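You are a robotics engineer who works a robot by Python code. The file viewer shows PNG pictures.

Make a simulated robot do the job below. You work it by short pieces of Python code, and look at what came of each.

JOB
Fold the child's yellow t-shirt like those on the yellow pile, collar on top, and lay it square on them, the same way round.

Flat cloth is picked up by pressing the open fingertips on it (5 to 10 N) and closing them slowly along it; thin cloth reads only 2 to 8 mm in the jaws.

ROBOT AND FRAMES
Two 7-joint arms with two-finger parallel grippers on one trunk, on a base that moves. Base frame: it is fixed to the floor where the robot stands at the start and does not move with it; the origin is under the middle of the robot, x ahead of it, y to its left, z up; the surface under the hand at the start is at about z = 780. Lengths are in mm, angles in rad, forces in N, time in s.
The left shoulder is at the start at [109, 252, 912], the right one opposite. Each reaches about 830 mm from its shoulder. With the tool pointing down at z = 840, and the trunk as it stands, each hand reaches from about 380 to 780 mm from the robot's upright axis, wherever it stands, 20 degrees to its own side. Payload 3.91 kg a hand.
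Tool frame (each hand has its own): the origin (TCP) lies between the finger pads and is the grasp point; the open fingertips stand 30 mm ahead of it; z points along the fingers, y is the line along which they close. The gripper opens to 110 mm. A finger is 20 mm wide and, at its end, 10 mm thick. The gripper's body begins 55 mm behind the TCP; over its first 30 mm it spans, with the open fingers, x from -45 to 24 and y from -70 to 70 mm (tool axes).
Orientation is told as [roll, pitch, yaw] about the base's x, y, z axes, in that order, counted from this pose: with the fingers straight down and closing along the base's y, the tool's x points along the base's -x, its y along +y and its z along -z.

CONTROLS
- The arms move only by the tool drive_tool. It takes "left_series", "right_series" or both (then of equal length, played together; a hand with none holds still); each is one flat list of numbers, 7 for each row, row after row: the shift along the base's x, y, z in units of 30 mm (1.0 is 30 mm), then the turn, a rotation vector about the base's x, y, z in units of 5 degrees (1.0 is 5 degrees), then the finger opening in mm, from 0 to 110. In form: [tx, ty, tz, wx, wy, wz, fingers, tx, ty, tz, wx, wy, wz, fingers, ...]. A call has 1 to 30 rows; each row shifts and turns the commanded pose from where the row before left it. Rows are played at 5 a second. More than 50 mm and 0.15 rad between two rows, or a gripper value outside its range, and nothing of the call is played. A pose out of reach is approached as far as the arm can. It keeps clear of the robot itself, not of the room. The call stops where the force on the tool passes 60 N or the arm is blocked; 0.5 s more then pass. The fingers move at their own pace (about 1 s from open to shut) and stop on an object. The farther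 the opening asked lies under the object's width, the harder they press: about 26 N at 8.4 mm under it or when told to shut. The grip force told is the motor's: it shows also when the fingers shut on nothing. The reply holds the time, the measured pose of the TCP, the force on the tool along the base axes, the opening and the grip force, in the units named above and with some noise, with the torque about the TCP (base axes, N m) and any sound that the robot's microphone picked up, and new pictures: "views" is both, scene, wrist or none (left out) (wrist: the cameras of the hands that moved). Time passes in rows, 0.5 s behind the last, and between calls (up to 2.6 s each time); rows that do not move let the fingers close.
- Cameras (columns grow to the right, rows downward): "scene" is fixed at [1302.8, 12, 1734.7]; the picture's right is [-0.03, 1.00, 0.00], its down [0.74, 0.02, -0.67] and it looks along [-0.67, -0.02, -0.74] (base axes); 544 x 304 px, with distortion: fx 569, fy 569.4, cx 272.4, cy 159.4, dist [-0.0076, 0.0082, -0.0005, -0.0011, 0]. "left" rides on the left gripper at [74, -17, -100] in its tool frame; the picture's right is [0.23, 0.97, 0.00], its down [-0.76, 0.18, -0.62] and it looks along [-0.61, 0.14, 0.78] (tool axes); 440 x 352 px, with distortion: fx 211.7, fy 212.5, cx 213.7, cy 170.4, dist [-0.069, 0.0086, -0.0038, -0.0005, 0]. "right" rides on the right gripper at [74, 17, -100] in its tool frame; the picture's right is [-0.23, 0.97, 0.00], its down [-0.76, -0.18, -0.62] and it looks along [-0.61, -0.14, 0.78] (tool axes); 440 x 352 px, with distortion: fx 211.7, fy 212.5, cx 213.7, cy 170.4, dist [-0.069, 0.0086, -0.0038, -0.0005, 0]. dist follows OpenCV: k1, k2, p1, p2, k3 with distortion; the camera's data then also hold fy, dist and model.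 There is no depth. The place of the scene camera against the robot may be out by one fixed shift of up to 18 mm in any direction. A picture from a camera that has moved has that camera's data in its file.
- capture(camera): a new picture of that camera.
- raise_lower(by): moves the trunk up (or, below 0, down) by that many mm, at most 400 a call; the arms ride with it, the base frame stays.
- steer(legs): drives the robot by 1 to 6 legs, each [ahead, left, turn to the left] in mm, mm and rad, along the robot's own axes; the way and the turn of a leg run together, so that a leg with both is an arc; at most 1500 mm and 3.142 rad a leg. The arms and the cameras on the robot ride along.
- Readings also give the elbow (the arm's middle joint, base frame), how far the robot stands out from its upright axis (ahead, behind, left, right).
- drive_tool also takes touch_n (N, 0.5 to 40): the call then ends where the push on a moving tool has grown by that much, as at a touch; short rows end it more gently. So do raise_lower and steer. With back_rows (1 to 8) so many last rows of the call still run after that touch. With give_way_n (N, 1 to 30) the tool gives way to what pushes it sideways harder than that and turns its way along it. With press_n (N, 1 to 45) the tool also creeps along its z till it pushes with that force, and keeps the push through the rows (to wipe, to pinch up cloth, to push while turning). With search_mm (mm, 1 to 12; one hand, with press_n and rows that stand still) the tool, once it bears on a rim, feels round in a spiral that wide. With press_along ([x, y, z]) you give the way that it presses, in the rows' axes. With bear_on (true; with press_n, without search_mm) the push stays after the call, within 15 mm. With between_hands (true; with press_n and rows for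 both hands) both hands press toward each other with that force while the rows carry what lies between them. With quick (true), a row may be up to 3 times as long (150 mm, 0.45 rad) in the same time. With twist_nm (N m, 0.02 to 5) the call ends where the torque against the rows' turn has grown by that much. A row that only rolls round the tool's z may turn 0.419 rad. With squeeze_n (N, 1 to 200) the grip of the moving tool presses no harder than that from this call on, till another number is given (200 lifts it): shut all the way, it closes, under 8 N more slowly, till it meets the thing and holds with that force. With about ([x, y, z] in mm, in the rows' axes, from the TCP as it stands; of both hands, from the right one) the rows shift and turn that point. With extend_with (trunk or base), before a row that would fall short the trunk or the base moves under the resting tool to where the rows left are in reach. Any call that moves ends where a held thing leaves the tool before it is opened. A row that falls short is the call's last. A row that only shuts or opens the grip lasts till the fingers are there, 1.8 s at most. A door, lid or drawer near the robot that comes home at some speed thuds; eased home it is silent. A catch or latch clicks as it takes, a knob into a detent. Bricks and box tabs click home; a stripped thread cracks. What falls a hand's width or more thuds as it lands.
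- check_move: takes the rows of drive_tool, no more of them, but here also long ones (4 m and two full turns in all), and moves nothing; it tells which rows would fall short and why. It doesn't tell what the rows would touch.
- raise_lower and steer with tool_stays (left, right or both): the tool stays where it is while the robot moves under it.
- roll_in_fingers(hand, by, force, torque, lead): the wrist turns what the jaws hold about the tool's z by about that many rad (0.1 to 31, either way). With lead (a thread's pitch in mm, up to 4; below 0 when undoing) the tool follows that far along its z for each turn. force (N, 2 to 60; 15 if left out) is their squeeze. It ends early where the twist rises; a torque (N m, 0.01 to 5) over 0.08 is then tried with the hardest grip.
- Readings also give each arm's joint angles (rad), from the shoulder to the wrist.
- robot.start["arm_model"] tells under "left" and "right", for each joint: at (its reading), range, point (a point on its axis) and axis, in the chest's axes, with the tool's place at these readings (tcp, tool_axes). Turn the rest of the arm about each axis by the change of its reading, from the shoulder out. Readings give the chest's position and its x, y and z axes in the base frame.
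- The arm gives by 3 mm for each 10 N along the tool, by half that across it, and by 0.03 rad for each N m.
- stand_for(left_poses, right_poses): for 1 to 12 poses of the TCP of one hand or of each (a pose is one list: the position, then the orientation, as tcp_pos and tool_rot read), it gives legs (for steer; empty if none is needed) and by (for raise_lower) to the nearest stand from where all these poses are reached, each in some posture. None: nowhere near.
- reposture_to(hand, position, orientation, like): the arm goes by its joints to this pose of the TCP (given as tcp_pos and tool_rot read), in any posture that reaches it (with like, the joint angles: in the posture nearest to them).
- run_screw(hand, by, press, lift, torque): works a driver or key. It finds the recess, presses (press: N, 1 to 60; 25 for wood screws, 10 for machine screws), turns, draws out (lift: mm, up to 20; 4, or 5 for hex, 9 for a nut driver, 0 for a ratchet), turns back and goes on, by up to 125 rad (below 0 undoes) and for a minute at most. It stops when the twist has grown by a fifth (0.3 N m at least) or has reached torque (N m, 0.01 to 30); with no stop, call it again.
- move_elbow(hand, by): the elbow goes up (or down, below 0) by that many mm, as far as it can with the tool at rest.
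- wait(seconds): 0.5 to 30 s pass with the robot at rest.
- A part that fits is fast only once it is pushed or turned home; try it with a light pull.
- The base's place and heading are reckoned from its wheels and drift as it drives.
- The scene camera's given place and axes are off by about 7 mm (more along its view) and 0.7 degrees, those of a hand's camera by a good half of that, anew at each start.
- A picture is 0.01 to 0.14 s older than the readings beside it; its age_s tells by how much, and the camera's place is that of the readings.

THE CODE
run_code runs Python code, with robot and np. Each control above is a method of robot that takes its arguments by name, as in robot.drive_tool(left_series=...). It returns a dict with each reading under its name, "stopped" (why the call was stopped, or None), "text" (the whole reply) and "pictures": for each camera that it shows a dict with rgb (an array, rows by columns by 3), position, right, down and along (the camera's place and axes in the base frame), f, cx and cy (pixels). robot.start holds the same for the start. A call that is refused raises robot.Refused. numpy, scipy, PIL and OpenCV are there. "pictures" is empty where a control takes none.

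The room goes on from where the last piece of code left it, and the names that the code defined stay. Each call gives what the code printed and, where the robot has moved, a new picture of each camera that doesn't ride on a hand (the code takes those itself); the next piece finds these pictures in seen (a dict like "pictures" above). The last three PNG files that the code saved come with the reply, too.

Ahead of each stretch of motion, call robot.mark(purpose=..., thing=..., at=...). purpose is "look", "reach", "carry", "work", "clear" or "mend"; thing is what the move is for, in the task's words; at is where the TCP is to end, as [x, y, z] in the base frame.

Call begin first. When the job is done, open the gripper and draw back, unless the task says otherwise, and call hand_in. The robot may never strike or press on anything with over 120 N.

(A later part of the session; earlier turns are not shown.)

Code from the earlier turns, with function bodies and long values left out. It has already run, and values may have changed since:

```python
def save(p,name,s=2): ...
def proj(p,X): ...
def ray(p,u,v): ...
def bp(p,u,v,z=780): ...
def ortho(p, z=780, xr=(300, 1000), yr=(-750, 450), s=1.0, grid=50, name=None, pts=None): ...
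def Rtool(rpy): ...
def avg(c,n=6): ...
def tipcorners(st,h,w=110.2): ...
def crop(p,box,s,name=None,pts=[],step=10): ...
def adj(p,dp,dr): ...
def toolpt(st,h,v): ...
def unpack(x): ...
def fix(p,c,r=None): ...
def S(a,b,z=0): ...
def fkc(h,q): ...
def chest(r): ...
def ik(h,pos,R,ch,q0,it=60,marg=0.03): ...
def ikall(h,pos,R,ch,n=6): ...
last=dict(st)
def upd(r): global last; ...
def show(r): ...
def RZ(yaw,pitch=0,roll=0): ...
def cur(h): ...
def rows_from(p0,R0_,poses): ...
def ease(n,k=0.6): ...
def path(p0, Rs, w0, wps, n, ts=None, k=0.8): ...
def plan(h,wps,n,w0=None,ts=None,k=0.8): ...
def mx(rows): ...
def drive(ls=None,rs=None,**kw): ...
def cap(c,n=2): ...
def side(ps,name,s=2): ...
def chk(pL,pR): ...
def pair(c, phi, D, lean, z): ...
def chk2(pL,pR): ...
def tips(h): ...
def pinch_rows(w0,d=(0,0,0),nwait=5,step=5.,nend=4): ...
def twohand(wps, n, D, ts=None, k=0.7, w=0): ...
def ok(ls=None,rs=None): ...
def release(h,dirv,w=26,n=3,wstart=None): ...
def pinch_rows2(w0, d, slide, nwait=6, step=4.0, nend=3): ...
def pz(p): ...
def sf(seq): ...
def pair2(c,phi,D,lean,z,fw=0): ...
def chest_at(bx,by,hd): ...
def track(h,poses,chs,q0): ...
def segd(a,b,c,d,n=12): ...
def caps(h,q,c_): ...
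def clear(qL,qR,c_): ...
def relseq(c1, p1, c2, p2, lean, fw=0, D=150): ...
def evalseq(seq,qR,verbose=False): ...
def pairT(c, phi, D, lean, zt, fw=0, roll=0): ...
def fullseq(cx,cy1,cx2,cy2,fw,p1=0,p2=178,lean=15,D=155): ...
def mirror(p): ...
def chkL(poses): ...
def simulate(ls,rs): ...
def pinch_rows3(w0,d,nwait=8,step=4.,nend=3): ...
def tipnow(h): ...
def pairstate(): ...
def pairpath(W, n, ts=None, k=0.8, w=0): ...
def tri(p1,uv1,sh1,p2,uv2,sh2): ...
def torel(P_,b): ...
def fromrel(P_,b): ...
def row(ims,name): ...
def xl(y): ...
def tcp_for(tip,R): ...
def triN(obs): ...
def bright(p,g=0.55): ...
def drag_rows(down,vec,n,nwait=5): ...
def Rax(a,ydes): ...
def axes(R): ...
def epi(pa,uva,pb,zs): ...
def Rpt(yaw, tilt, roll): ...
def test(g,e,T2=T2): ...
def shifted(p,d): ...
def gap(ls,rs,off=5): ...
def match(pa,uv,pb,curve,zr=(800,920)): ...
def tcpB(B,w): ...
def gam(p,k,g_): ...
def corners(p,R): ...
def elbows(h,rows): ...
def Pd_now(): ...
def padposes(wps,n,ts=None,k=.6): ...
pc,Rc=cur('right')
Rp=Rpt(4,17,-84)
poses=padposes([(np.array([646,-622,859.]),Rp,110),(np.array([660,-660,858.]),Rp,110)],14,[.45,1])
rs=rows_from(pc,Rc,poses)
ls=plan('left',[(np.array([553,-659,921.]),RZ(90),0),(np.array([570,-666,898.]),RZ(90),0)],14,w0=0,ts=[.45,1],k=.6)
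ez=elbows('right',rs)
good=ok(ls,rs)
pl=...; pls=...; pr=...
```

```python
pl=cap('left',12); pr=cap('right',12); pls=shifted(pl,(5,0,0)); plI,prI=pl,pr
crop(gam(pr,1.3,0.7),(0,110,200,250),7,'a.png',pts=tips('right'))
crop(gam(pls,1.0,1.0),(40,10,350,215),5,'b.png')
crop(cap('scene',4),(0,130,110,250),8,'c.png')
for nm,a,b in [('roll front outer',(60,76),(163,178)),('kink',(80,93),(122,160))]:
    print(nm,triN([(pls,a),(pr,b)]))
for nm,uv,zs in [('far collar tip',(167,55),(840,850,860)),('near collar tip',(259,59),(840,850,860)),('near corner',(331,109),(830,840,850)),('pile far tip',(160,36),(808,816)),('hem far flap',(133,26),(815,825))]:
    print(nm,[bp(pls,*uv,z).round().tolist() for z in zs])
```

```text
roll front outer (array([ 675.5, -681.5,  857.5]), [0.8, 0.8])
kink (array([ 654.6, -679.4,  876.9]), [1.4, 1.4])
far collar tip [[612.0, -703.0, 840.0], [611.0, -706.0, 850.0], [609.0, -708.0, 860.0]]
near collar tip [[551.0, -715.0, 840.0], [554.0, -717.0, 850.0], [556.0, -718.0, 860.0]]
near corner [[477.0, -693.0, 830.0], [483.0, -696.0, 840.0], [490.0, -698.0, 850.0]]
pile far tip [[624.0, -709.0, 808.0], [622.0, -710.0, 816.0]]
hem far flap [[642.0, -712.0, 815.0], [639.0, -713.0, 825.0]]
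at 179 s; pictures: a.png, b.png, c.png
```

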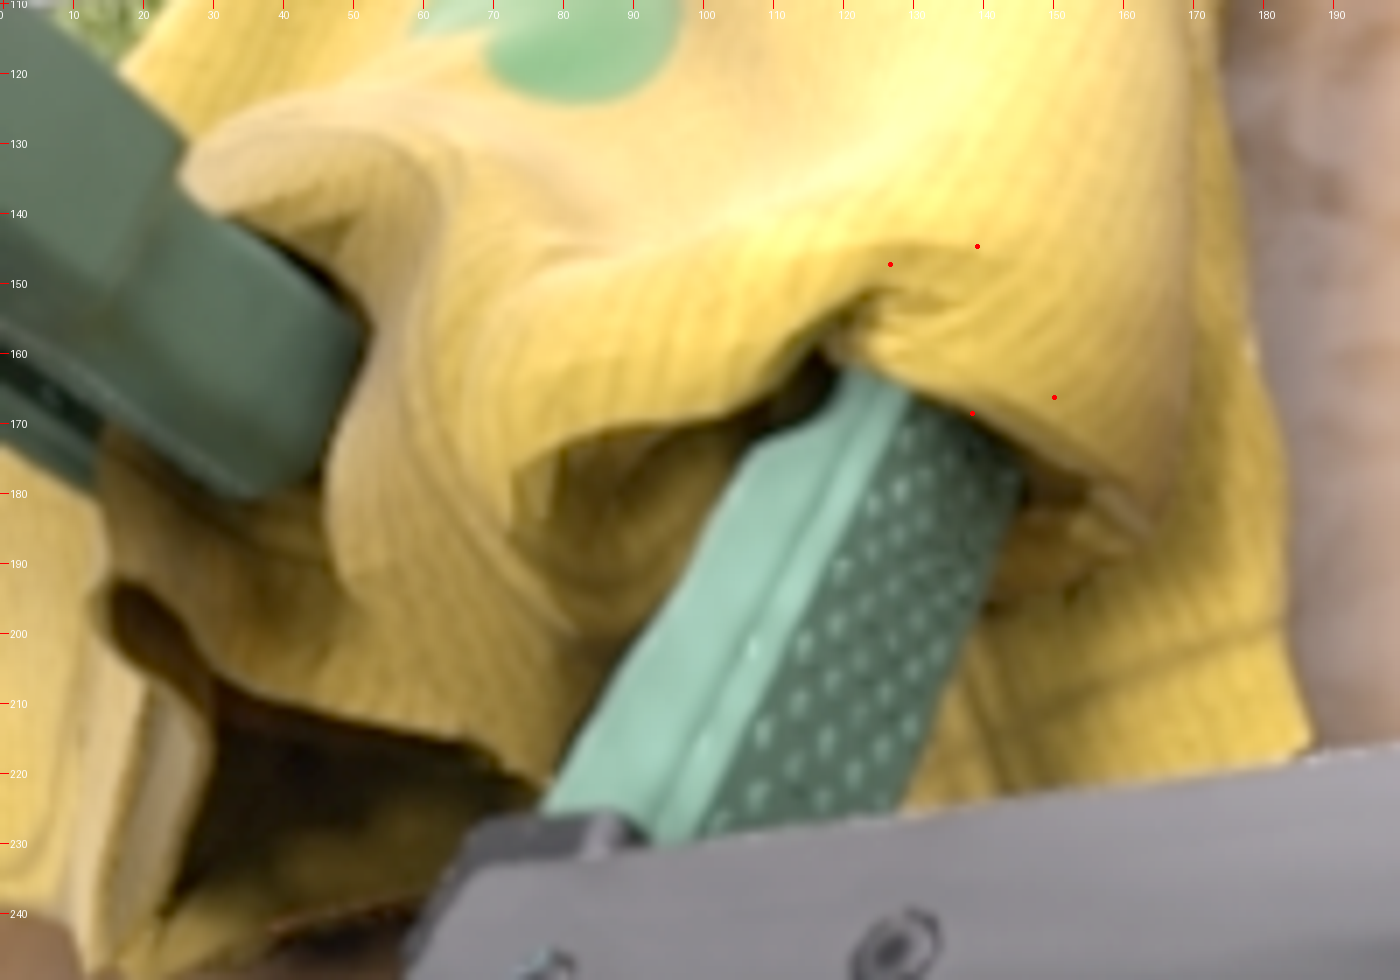

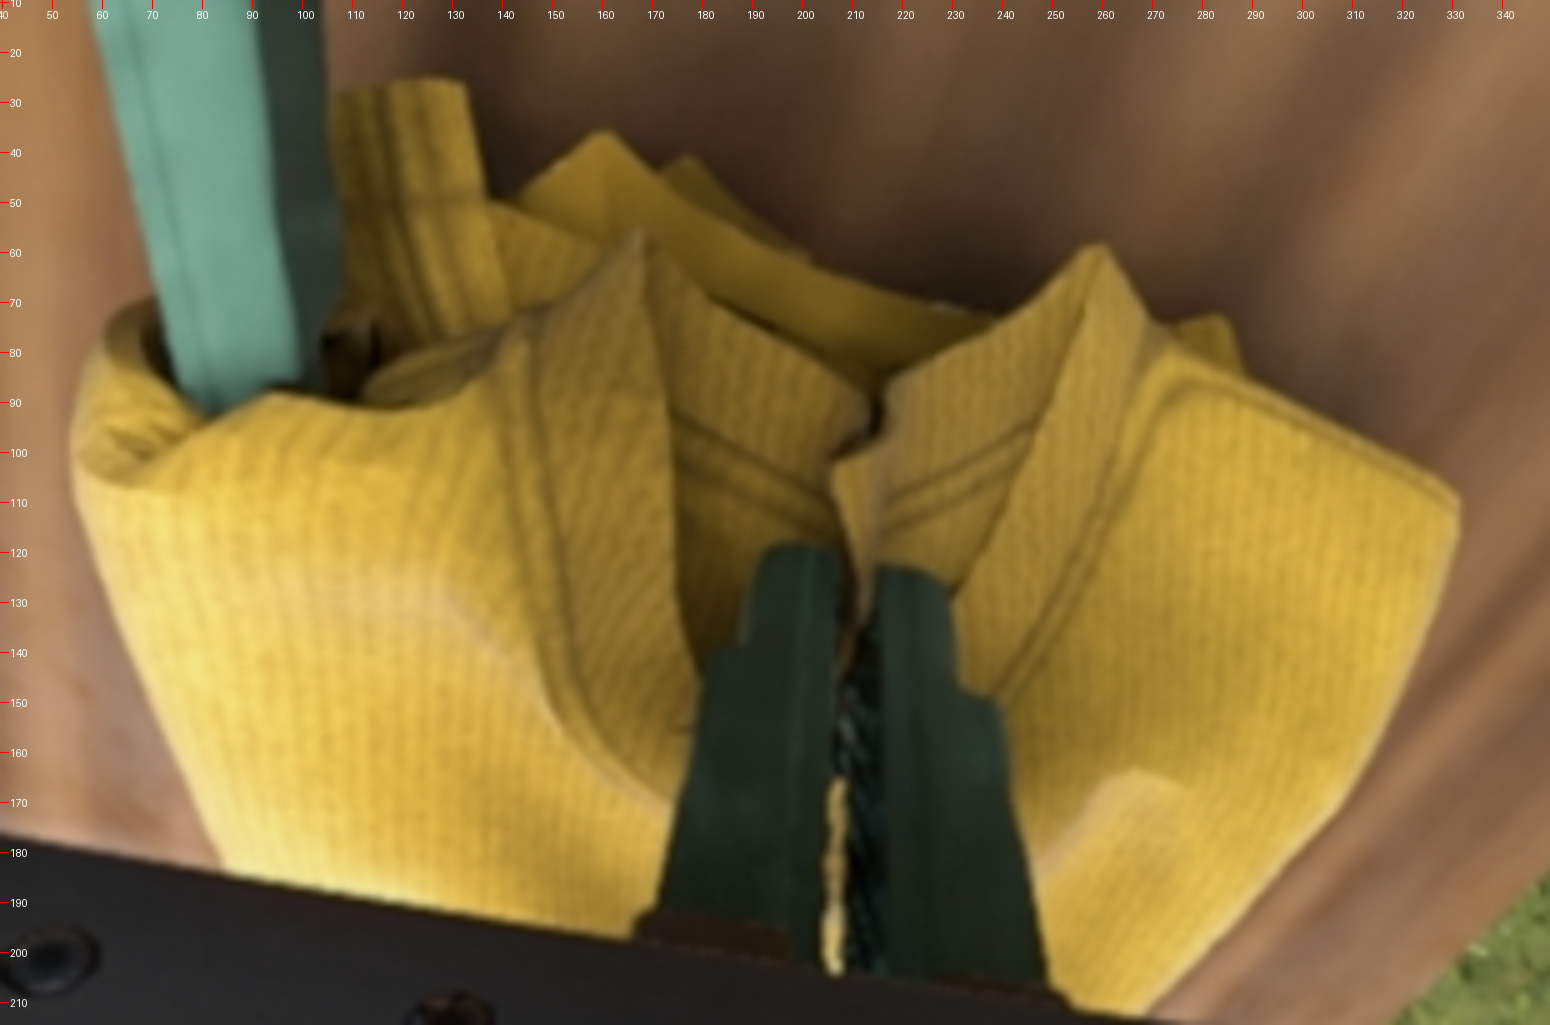

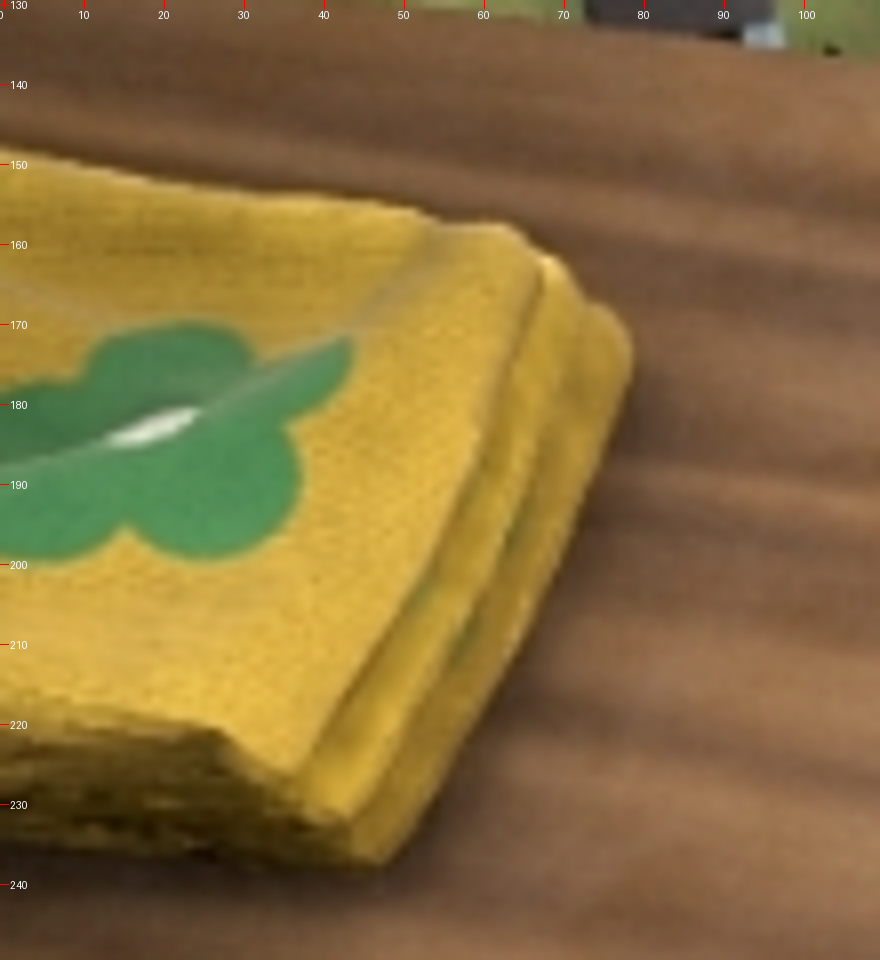

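```python
pc,Rc=cur('right'); pL,RL=cur('left')
P0=Pd_now(); print(P0)
Rq=Rpt(4,24,-84)
poses=padposes([(P0+np.array([-3,-8,-9.]),Rp,110),(P0+np.array([-3,-42,-7.]),Rp,110),(P0+np.array([-3,-80,22.]),Rq,110)],18,[.4,.72,1])
rs=rows_from(pc,Rc,poses)
n2=np.array([566,-667,866.])
pl_=path(pL,RL,0,[(n2,RZ(90),0)],8); ls=rows_from(pL,RL,pl_+[pl_[-1]]*10)
simulate(ls,rs); ez=elbows('right',rs); good=ok(ls,rs)
print([corners(p,R)[:,2].min().round() for p,R,_ in poses])
if good and ez>915:
    robot.mark(purpose='mend',thing="yellow t-shirt's collar set down, finger drawn out",at=[float(v) for v in n2])
    drive(ls,rs); print(last['right_elbow'])
    pl=cap('left',10); pr=cap('right',10); pls=shifted(pl,(5,0,0))
    side([pl,bright(pr,1.2)],'a.png',2)
```

```text
[ 660.859 -660.875  858.5  ]
ik err 0.0 0.001 clear [70, 69, 67, 65, 64, 63, 63, 63, 64, 67, 70, 73, 75, 75, 74, 73, 73, 72] ('cam', 'body')
elbow z [937, 936, 935, 934, 933, 932, 932, 932, 932, 934, 935, 937, 941, 950, 960, 970, 978, 984] q end [ 1.34  1.08 -1.02  1.8  -0.94  0.72 -1.23]
[(np.float64(5.7), np.float64(0.001)), (np.float64(9.6), np.float64(0.027))] every row is in reach
[np.float64(838.0), np.float64(837.0), np.float64(835.0), np.float64(834.0), np.float64(832.0), np.float64(831.0), np.float64(830.0), np.float64(830.0), np.float64(830.0), np.float64(831.0), np.float64(831.0), np.float64(832.0), np.float64(835.0), np.float64(842.0), np.float64(851.0), np.float64(860.0), np.float64(867.0), np.float64(873.0)]
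t 182.9 stopped None
left [566.4, -667.1, 866.8] [ 0.1 -0.3 89.8] F [0.4, 0.0, 0.1] w 3.7 25.8 q [2.21, -0.019, -1.855, 1.642, -1.456, 1.283, -0.188]
right [710.5, -768.8, 897.6] [ 12.9  65.5 -80. ] F [0.0, -0.2, -0.2] w 108.1 0.0 q [1.325, 1.08, -1.0, 1.799, -0.955, 0.717, -1.216]
[477.9, -1157.0, 996.9]
at 183 s; pictures: scene, a.png
```

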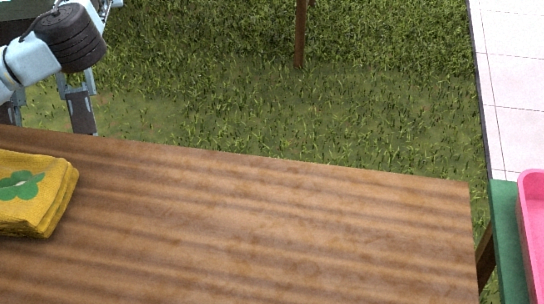

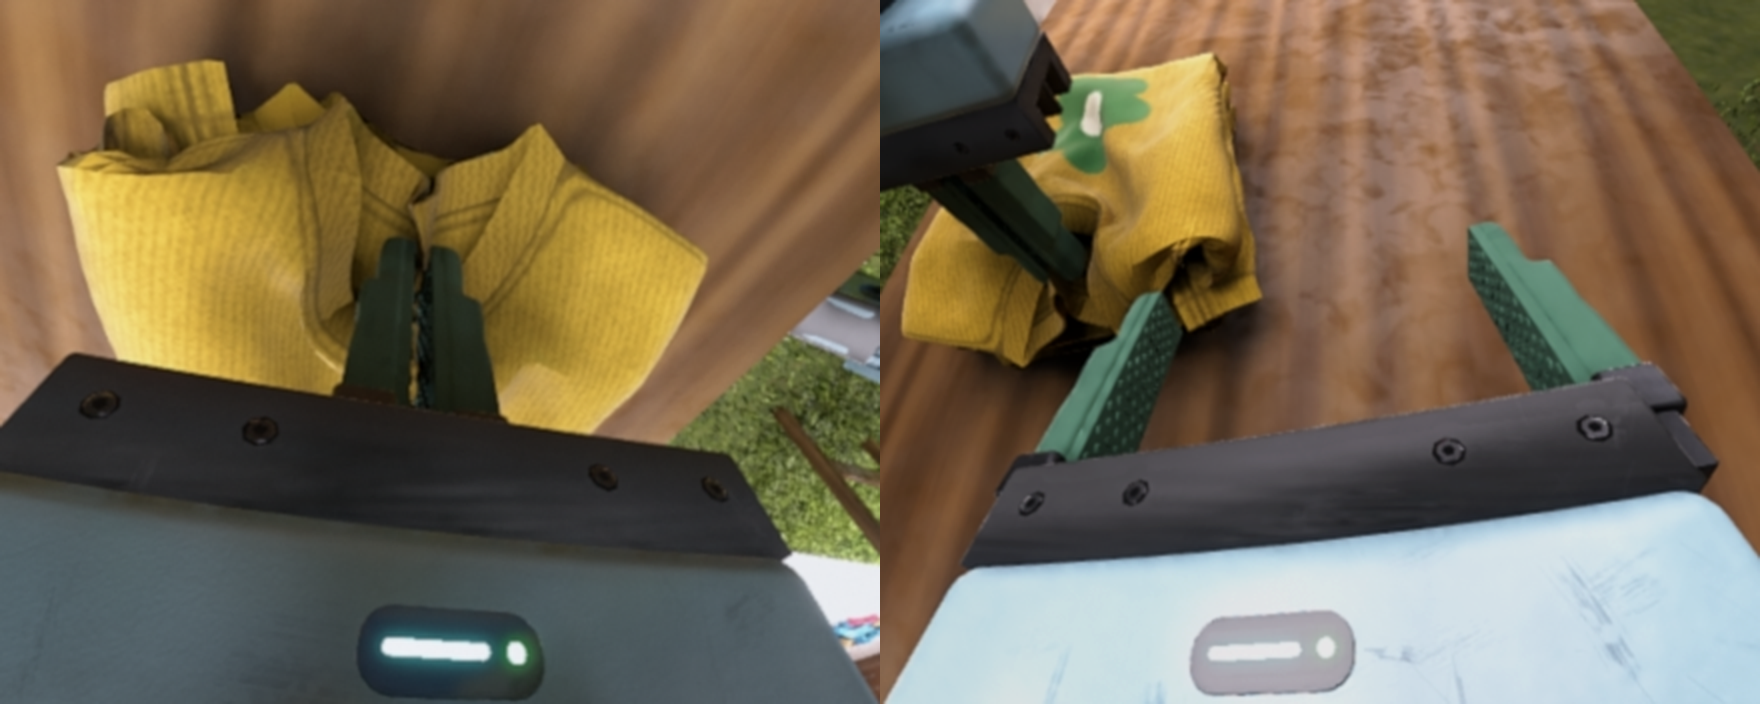

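```python
plJ,prJ=pl,pr
crop(gam(pr,1.1,0.8),(0,10,220,200),6,'a.png')
crop(pls,(15,15,370,220),4,'b.png')
for nm,a,b in [('near corner',(353,130),(11,167)),('near collar tip',(269,62),(72,183)),('far rim outer',(30,82),(179,130)),('hem flap in',(110,30),(153,165)),('hem flap out',(52,45),(191,149))]:
    print(nm,triN([(pls,a),(pr,b)]))
```

```text
near corner (array([ 473.3, -692. ,  834.8]), [0.4, 0.4])
near collar tip (array([ 543.2, -715.3,  816. ]), [1.0, 1.0])
far rim outer (array([ 677.6, -685.6,  844. ]), [3.5, 3.5])
hem flap in (array([ 641.5, -712.4,  821.3]), [0.8, 0.8])
hem flap out (array([ 682.5, -695.5,  814.4]), [0.8, 0.8])
at 183 s; pictures: a.png, b.png
```

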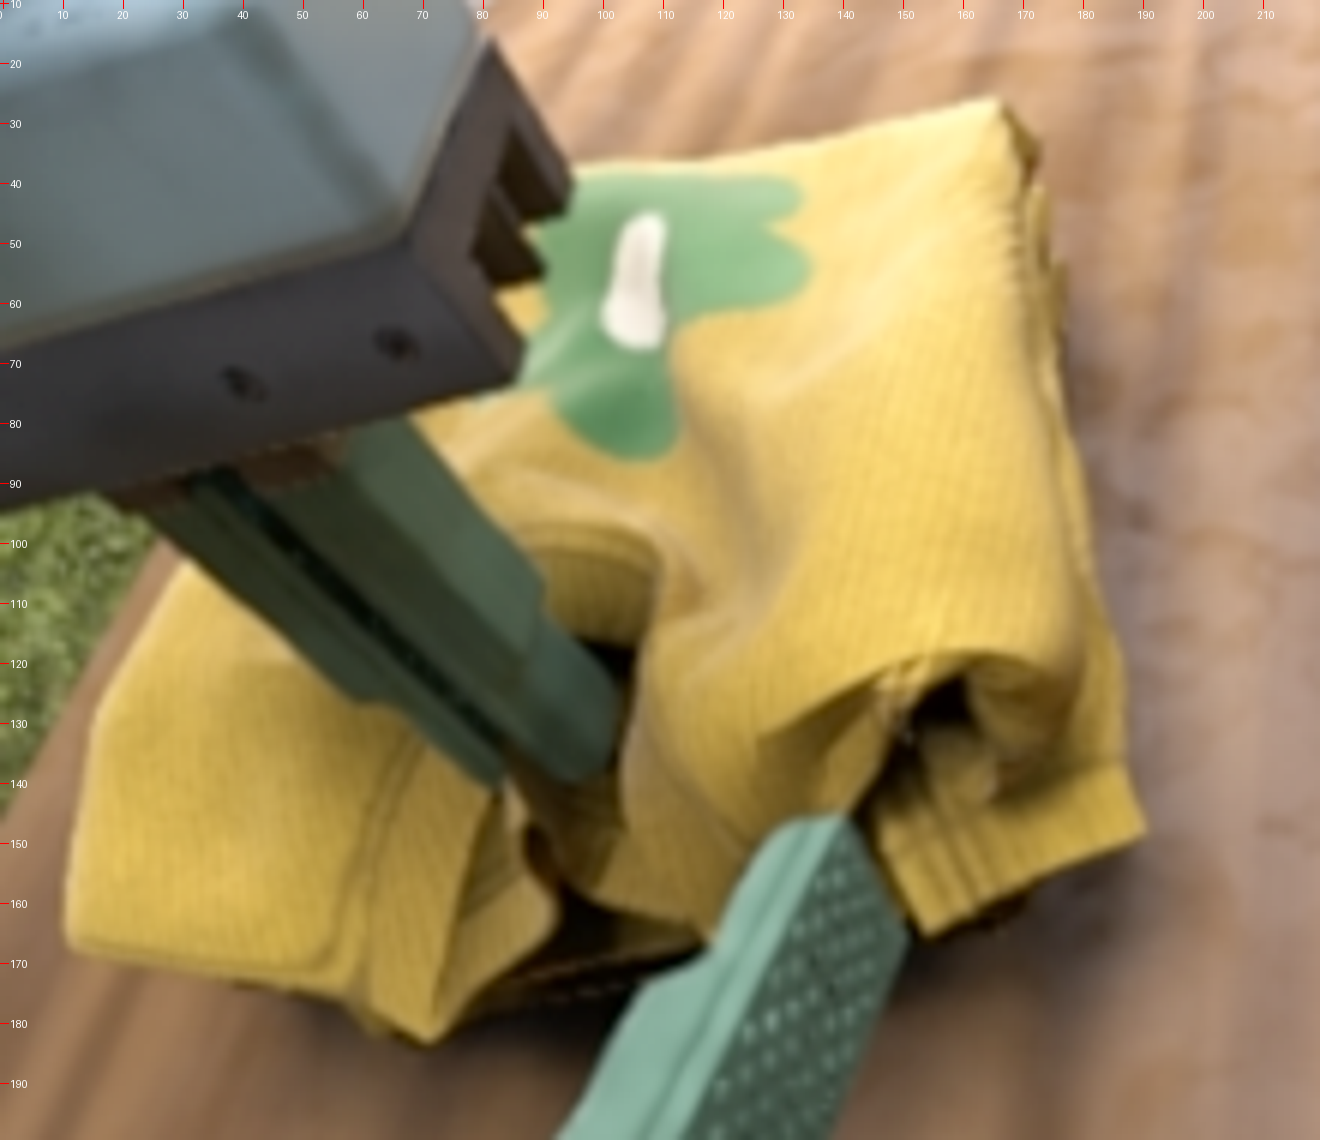

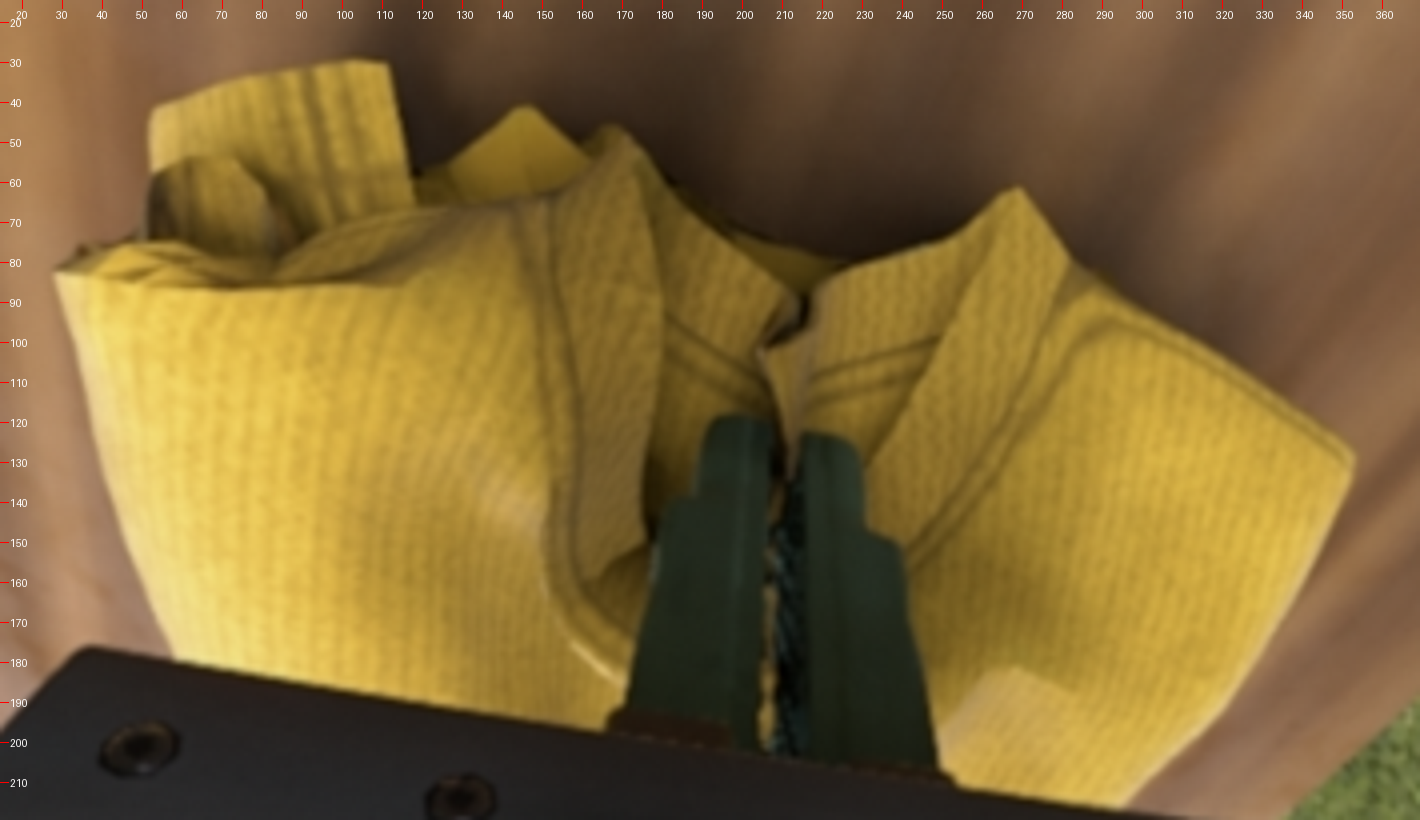

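```python
rows=[]
for i in range(3): rows+=[0,0,-3/30,0,0,0,0]
for i in range(4): rows+=[0,0,0,0,0,0,0]
for w_ in (13,17,21,25,29,33,37,41,45): rows+=[0.35/30,0,-0.002,0,0,0,w_]
rows+=[0,0,0,0,0,0,45]
rows=[float(v) for v in rows]
if ok(rows):
    robot.mark(purpose='mend',thing="yellow t-shirt's collar, spread flat",at=[569.,-667.,855.])
    r=drive(rows,None,press_n=2.5); print(r['text'][-400:])
    pl=cap('left',6); pr=cap('right',6); pls=shifted(pl,(5,0,0))
    side([pl,bright(pr,1.1)],'a.png',2)
```

```text
[(np.float64(3.0), np.float64(0.0))] every row is in reach
t 187.6 stopped None
left [569.2, -666.8, 856.0] [ 0.  -0.2 90. ] F [1.8, 0.1, 2.6] w 44.2 0.1 q [2.19, -0.024, -1.869, 1.628, -1.475, 1.269, -0.19]
right [710.6, -768.8, 897.5] [ 12.9  65.5 -80. ] F [-0.2, -0.2, -0.6] w 108.1 0.0 q [1.323, 1.08, -1.0, 1.798, -0.953, 0.717, -1.218]
-0.953, 0.717, -1.218]
right_elbow: [477.9, -1157.0, 996.9]
left joints allow a turn about the tool's z of: [2.793, -3.142]
trunk travel left (down, up): [-373.0, 142.0]
robot x, y, heading: [149.0, -691.1, 0.244]
stands out: [600.0, 300.0, 310.0, 610.0]
chest position: [196.8, -676.9, 1117.8]
chest axes: [[0.8482, 0.2074, -0.4873], [-0.2375, 0.9714, 0.0], [0.4734, 0.1157, 0.8732]]
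stops so far: 1
at 188 s; pictures: scene, a.png
```

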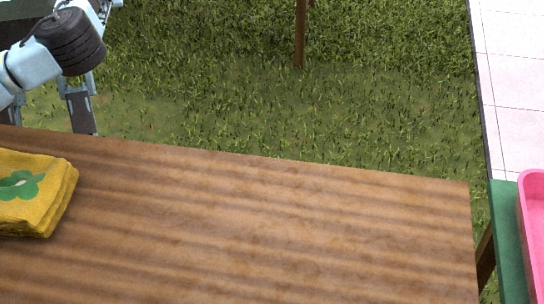

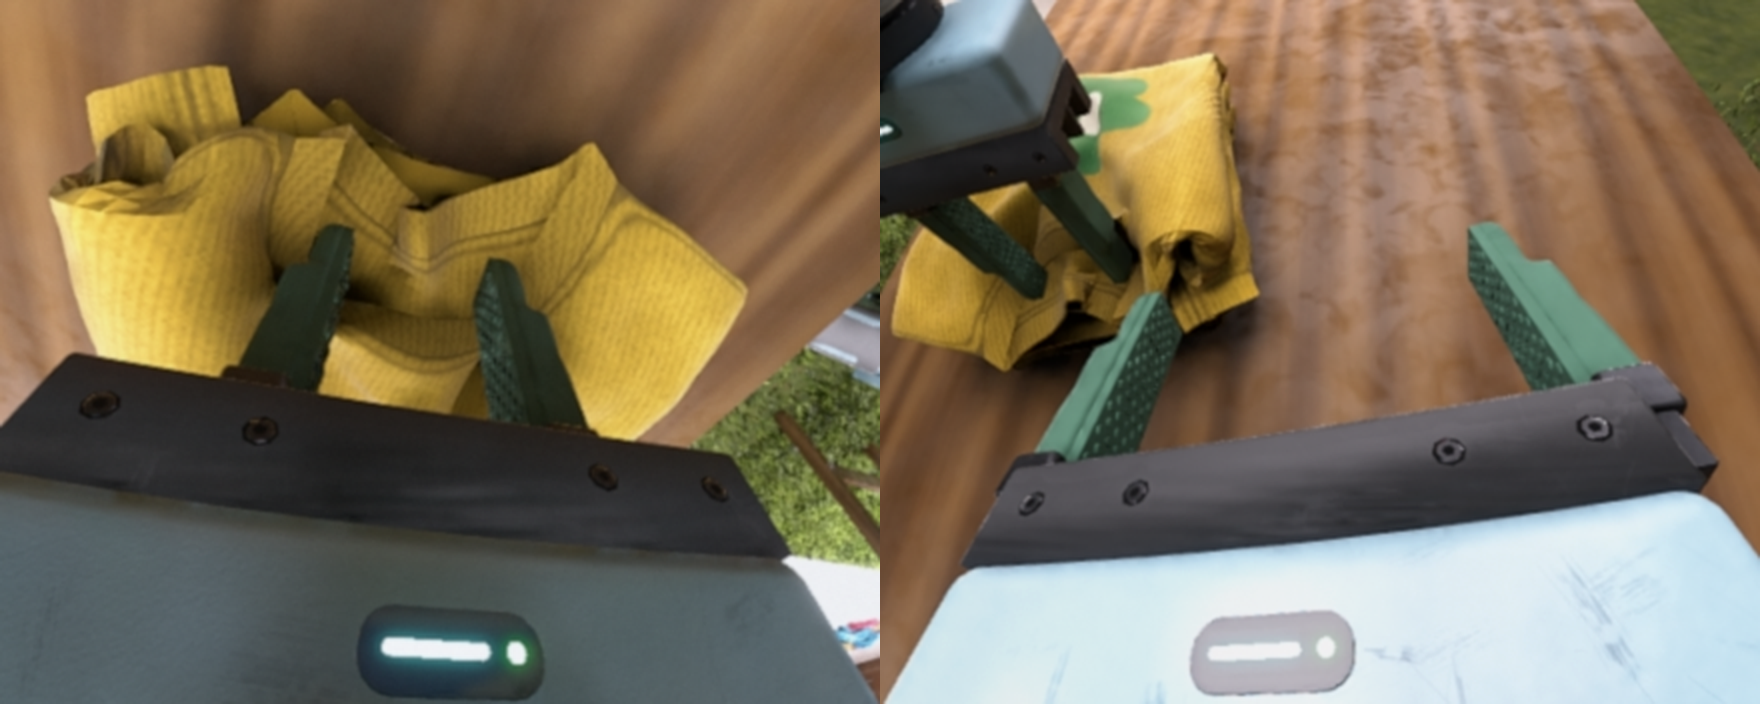

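```python
pL,RL=cur('left')
ls=plan('left',[(pL+np.array([0,-1,14.]),RZ(90),40),(pL+np.array([4,-8,60.]),RZ(90),40),(np.array([590,-715,985.]),RZ(90),100)],12,w0=44,ts=[.25,.55,1])
simulate(ls,[0.]*len(ls))
if ok(ls):
    robot.mark(purpose='clear',thing="yellow t-shirt's collar",at=[590.,-715.,985.])
    drive(ls)
    pl=cap('left',10); pr=cap('right',10); pls=shifted(pl,(5,0,0)); ps=cap('scene',4)
    side([pl,bright(pr,1.1)],'a.png',2)
    crop(gam(pr,1.1,0.8),(0,10,220,200),6,'b.png')
    crop(pls,(100,40,340,220),6,'c.png')
```

```text
ik err 0.0 0.0 clear [65, 66, 68, 72, 77, 86, 94, 93, 90, 87, 86, 85] ('cam', 'body')
[(np.float64(21.3), np.float64(0.001))] every row is in reach
t 190.6 stopped None
left [589.6, -714.9, 983.5] [ 0.1 -0.3 90. ] F [0.3, 0.6, 0.1] w 100.0 0.0 q [2.349, -0.147, -1.667, 1.41, -1.285, 1.489, -0.281]
right [710.6, -768.8, 897.5] [ 13.   65.5 -79.9] F [0.0, -0.1, -0.4] w 108.1 0.1 q [1.325, 1.08, -1.0, 1.798, -0.953, 0.717, -1.218]
at 191 s; pictures: scene, a.png, b.png, c.png
```

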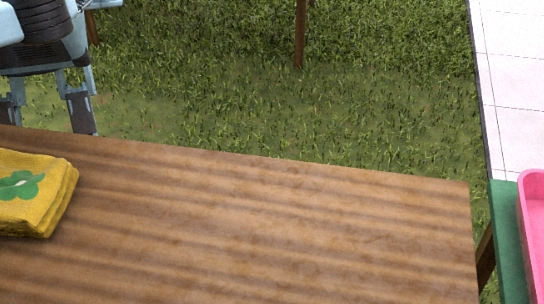

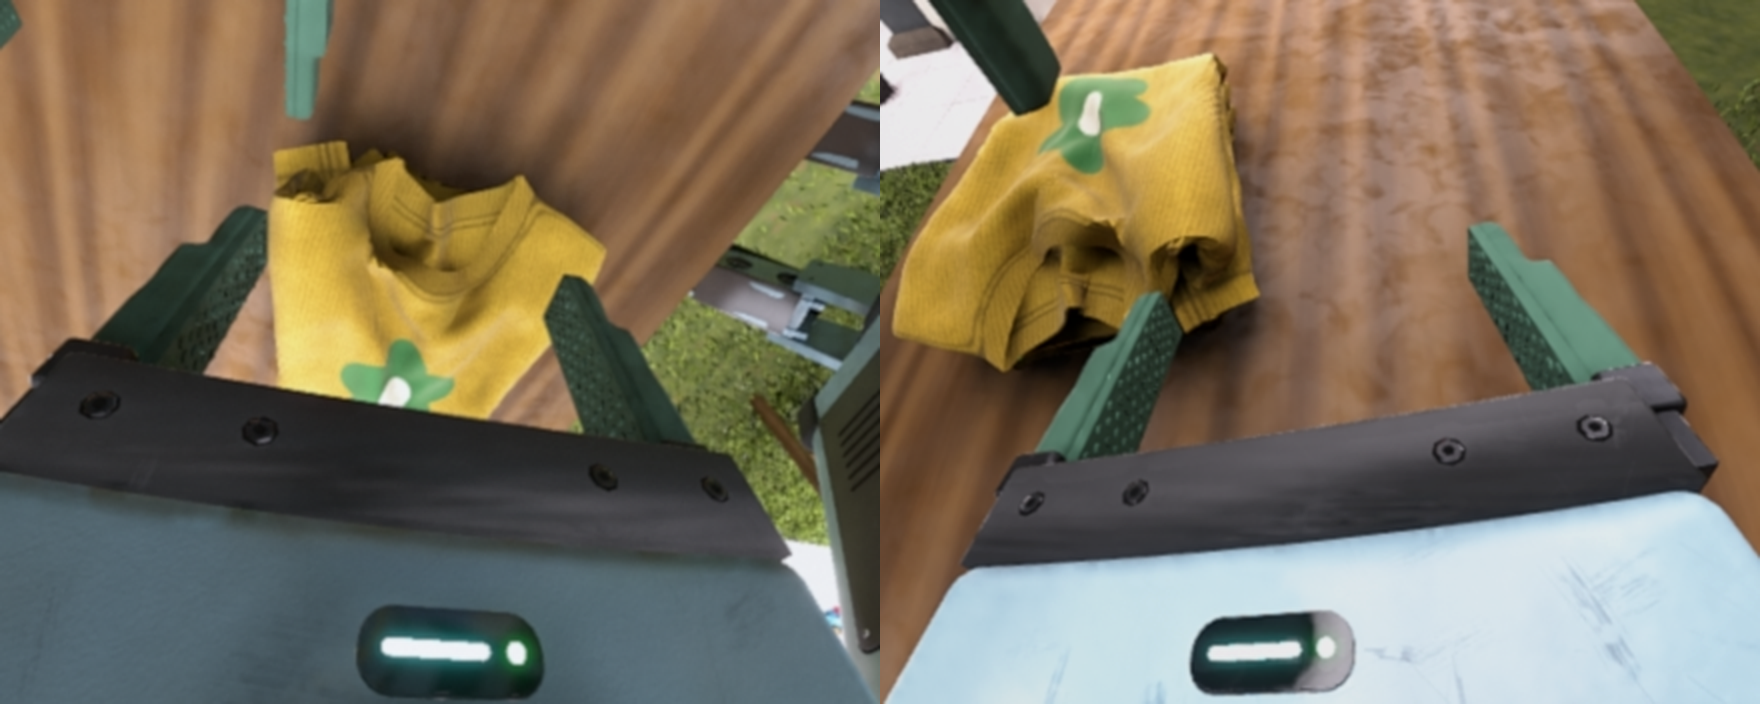

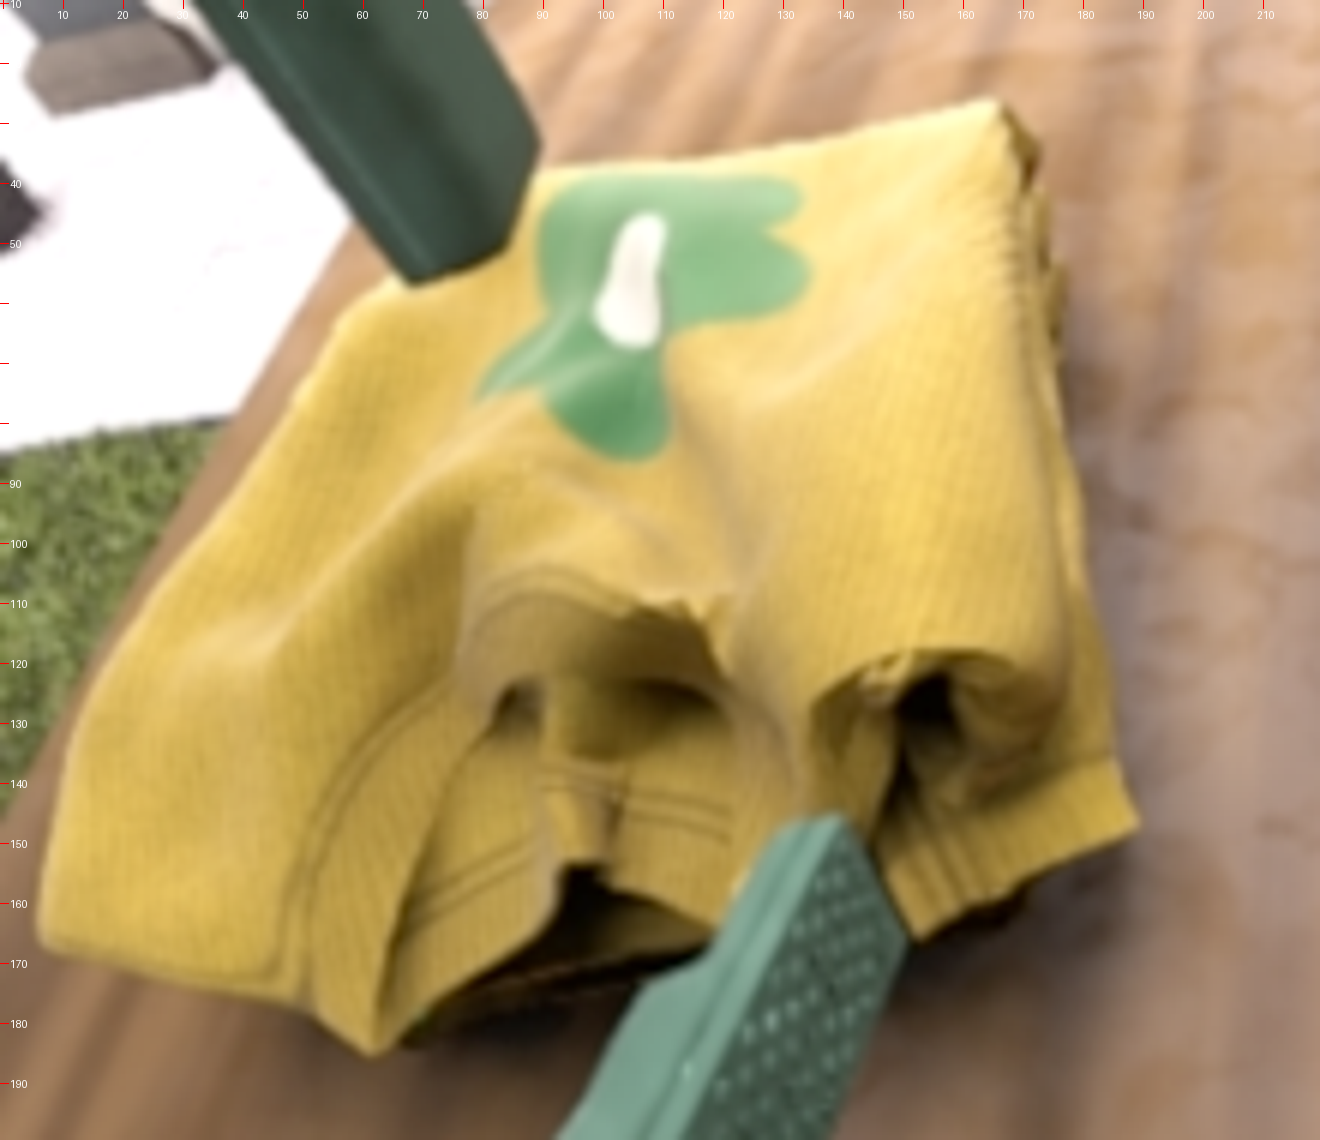

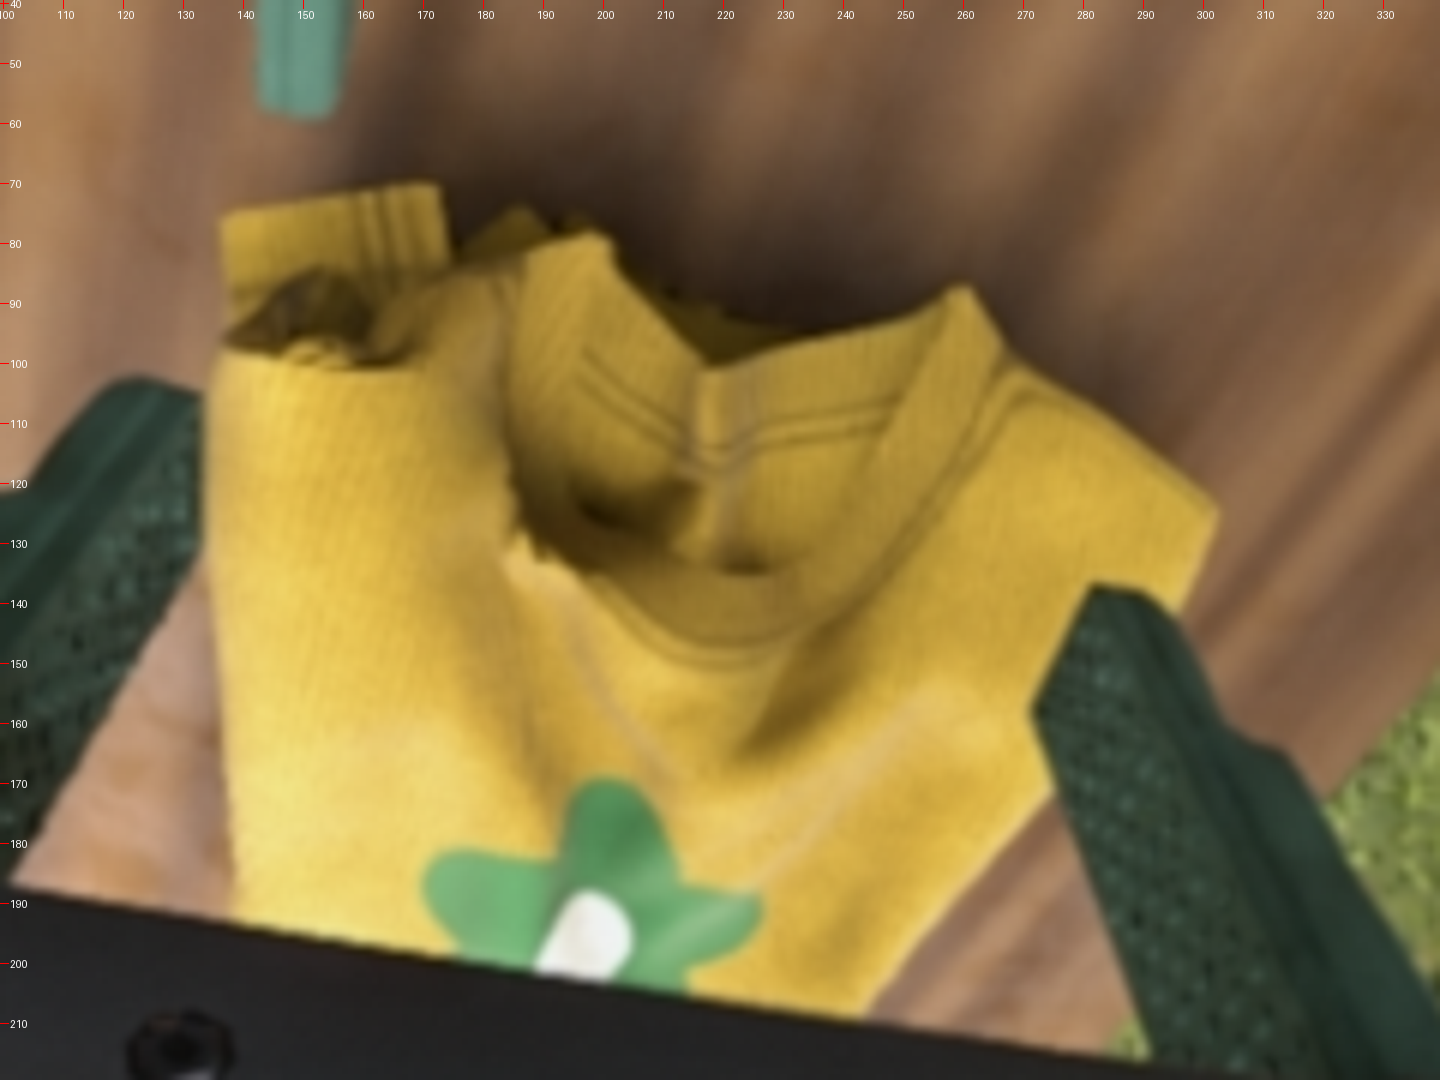

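```python
plK,prK,psK=pl,pr,ps
for nm,a,b in [('front collar low',(220,149),(86,106)),('kink',(186,130),(113,109)),('petal tip',(200,169),(104,86)),('white front',(197,188),(105,67)),('roll top',(157,101),(157,117)),('near ridge',(255,156),(42,118)),('far petal',(170,186),(134,54)),('near petal',(226,191),(78,76)),('near corner',(302,125),(6,166)),('near tip',(260,87),(62,185)),('back fin',(218,101),(96,153)),('roll outer',(136,97),(176,128)),('tuck',(153,85),(164,143))]:
    print(nm,triN([(pls,a),(pr,b)]))
crop(ps,(0,130,110,250),8,'c.png')
ortho(pls,z=840,name='a.png',s=3,xr=(420,720),yr=(-750,-480),grid=50)
ortho(pr,z=840,name='b.png',s=3,xr=(420,720),yr=(-750,-420),grid=50)
```

```text
front collar low (array([ 566.3, -635.1,  847.2]), [2.5, 2.5])
kink (array([ 612.7, -662.7,  861.4]), [0.3, 0.3])
petal tip (array([ 583.5, -597.7,  844.9]), [1.3, 1.3])
white front (array([ 581.3, -563.1,  848.1]), [1.5, 1.5])
roll top (array([ 653.9, -681.5,  852.3]), [5.9, 5.9])
near ridge (array([ 518. , -642.9,  853.7]), [1.5, 1.5])
far petal (array([ 623.1, -560.2,  853.3]), [0.9, 0.9])
near petal (array([ 534.6, -557.9,  839.8]), [0.4, 0.4])
near corner (array([ 469.7, -691. ,  837.7]), [0.2, 0.2])
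near tip (array([ 534.7, -717.7,  819.8]), [0.5, 0.5])
back fin (array([ 582.1, -694.3,  834.9]), [0.8, 0.8])
roll outer (array([ 674.4, -683.1,  842.3]), [1.9, 1.9])
tuck (array([ 658.6, -696.8,  835.9]), [0.3, 0.3])
at 191 s; pictures: c.png, a.png, b.png
```

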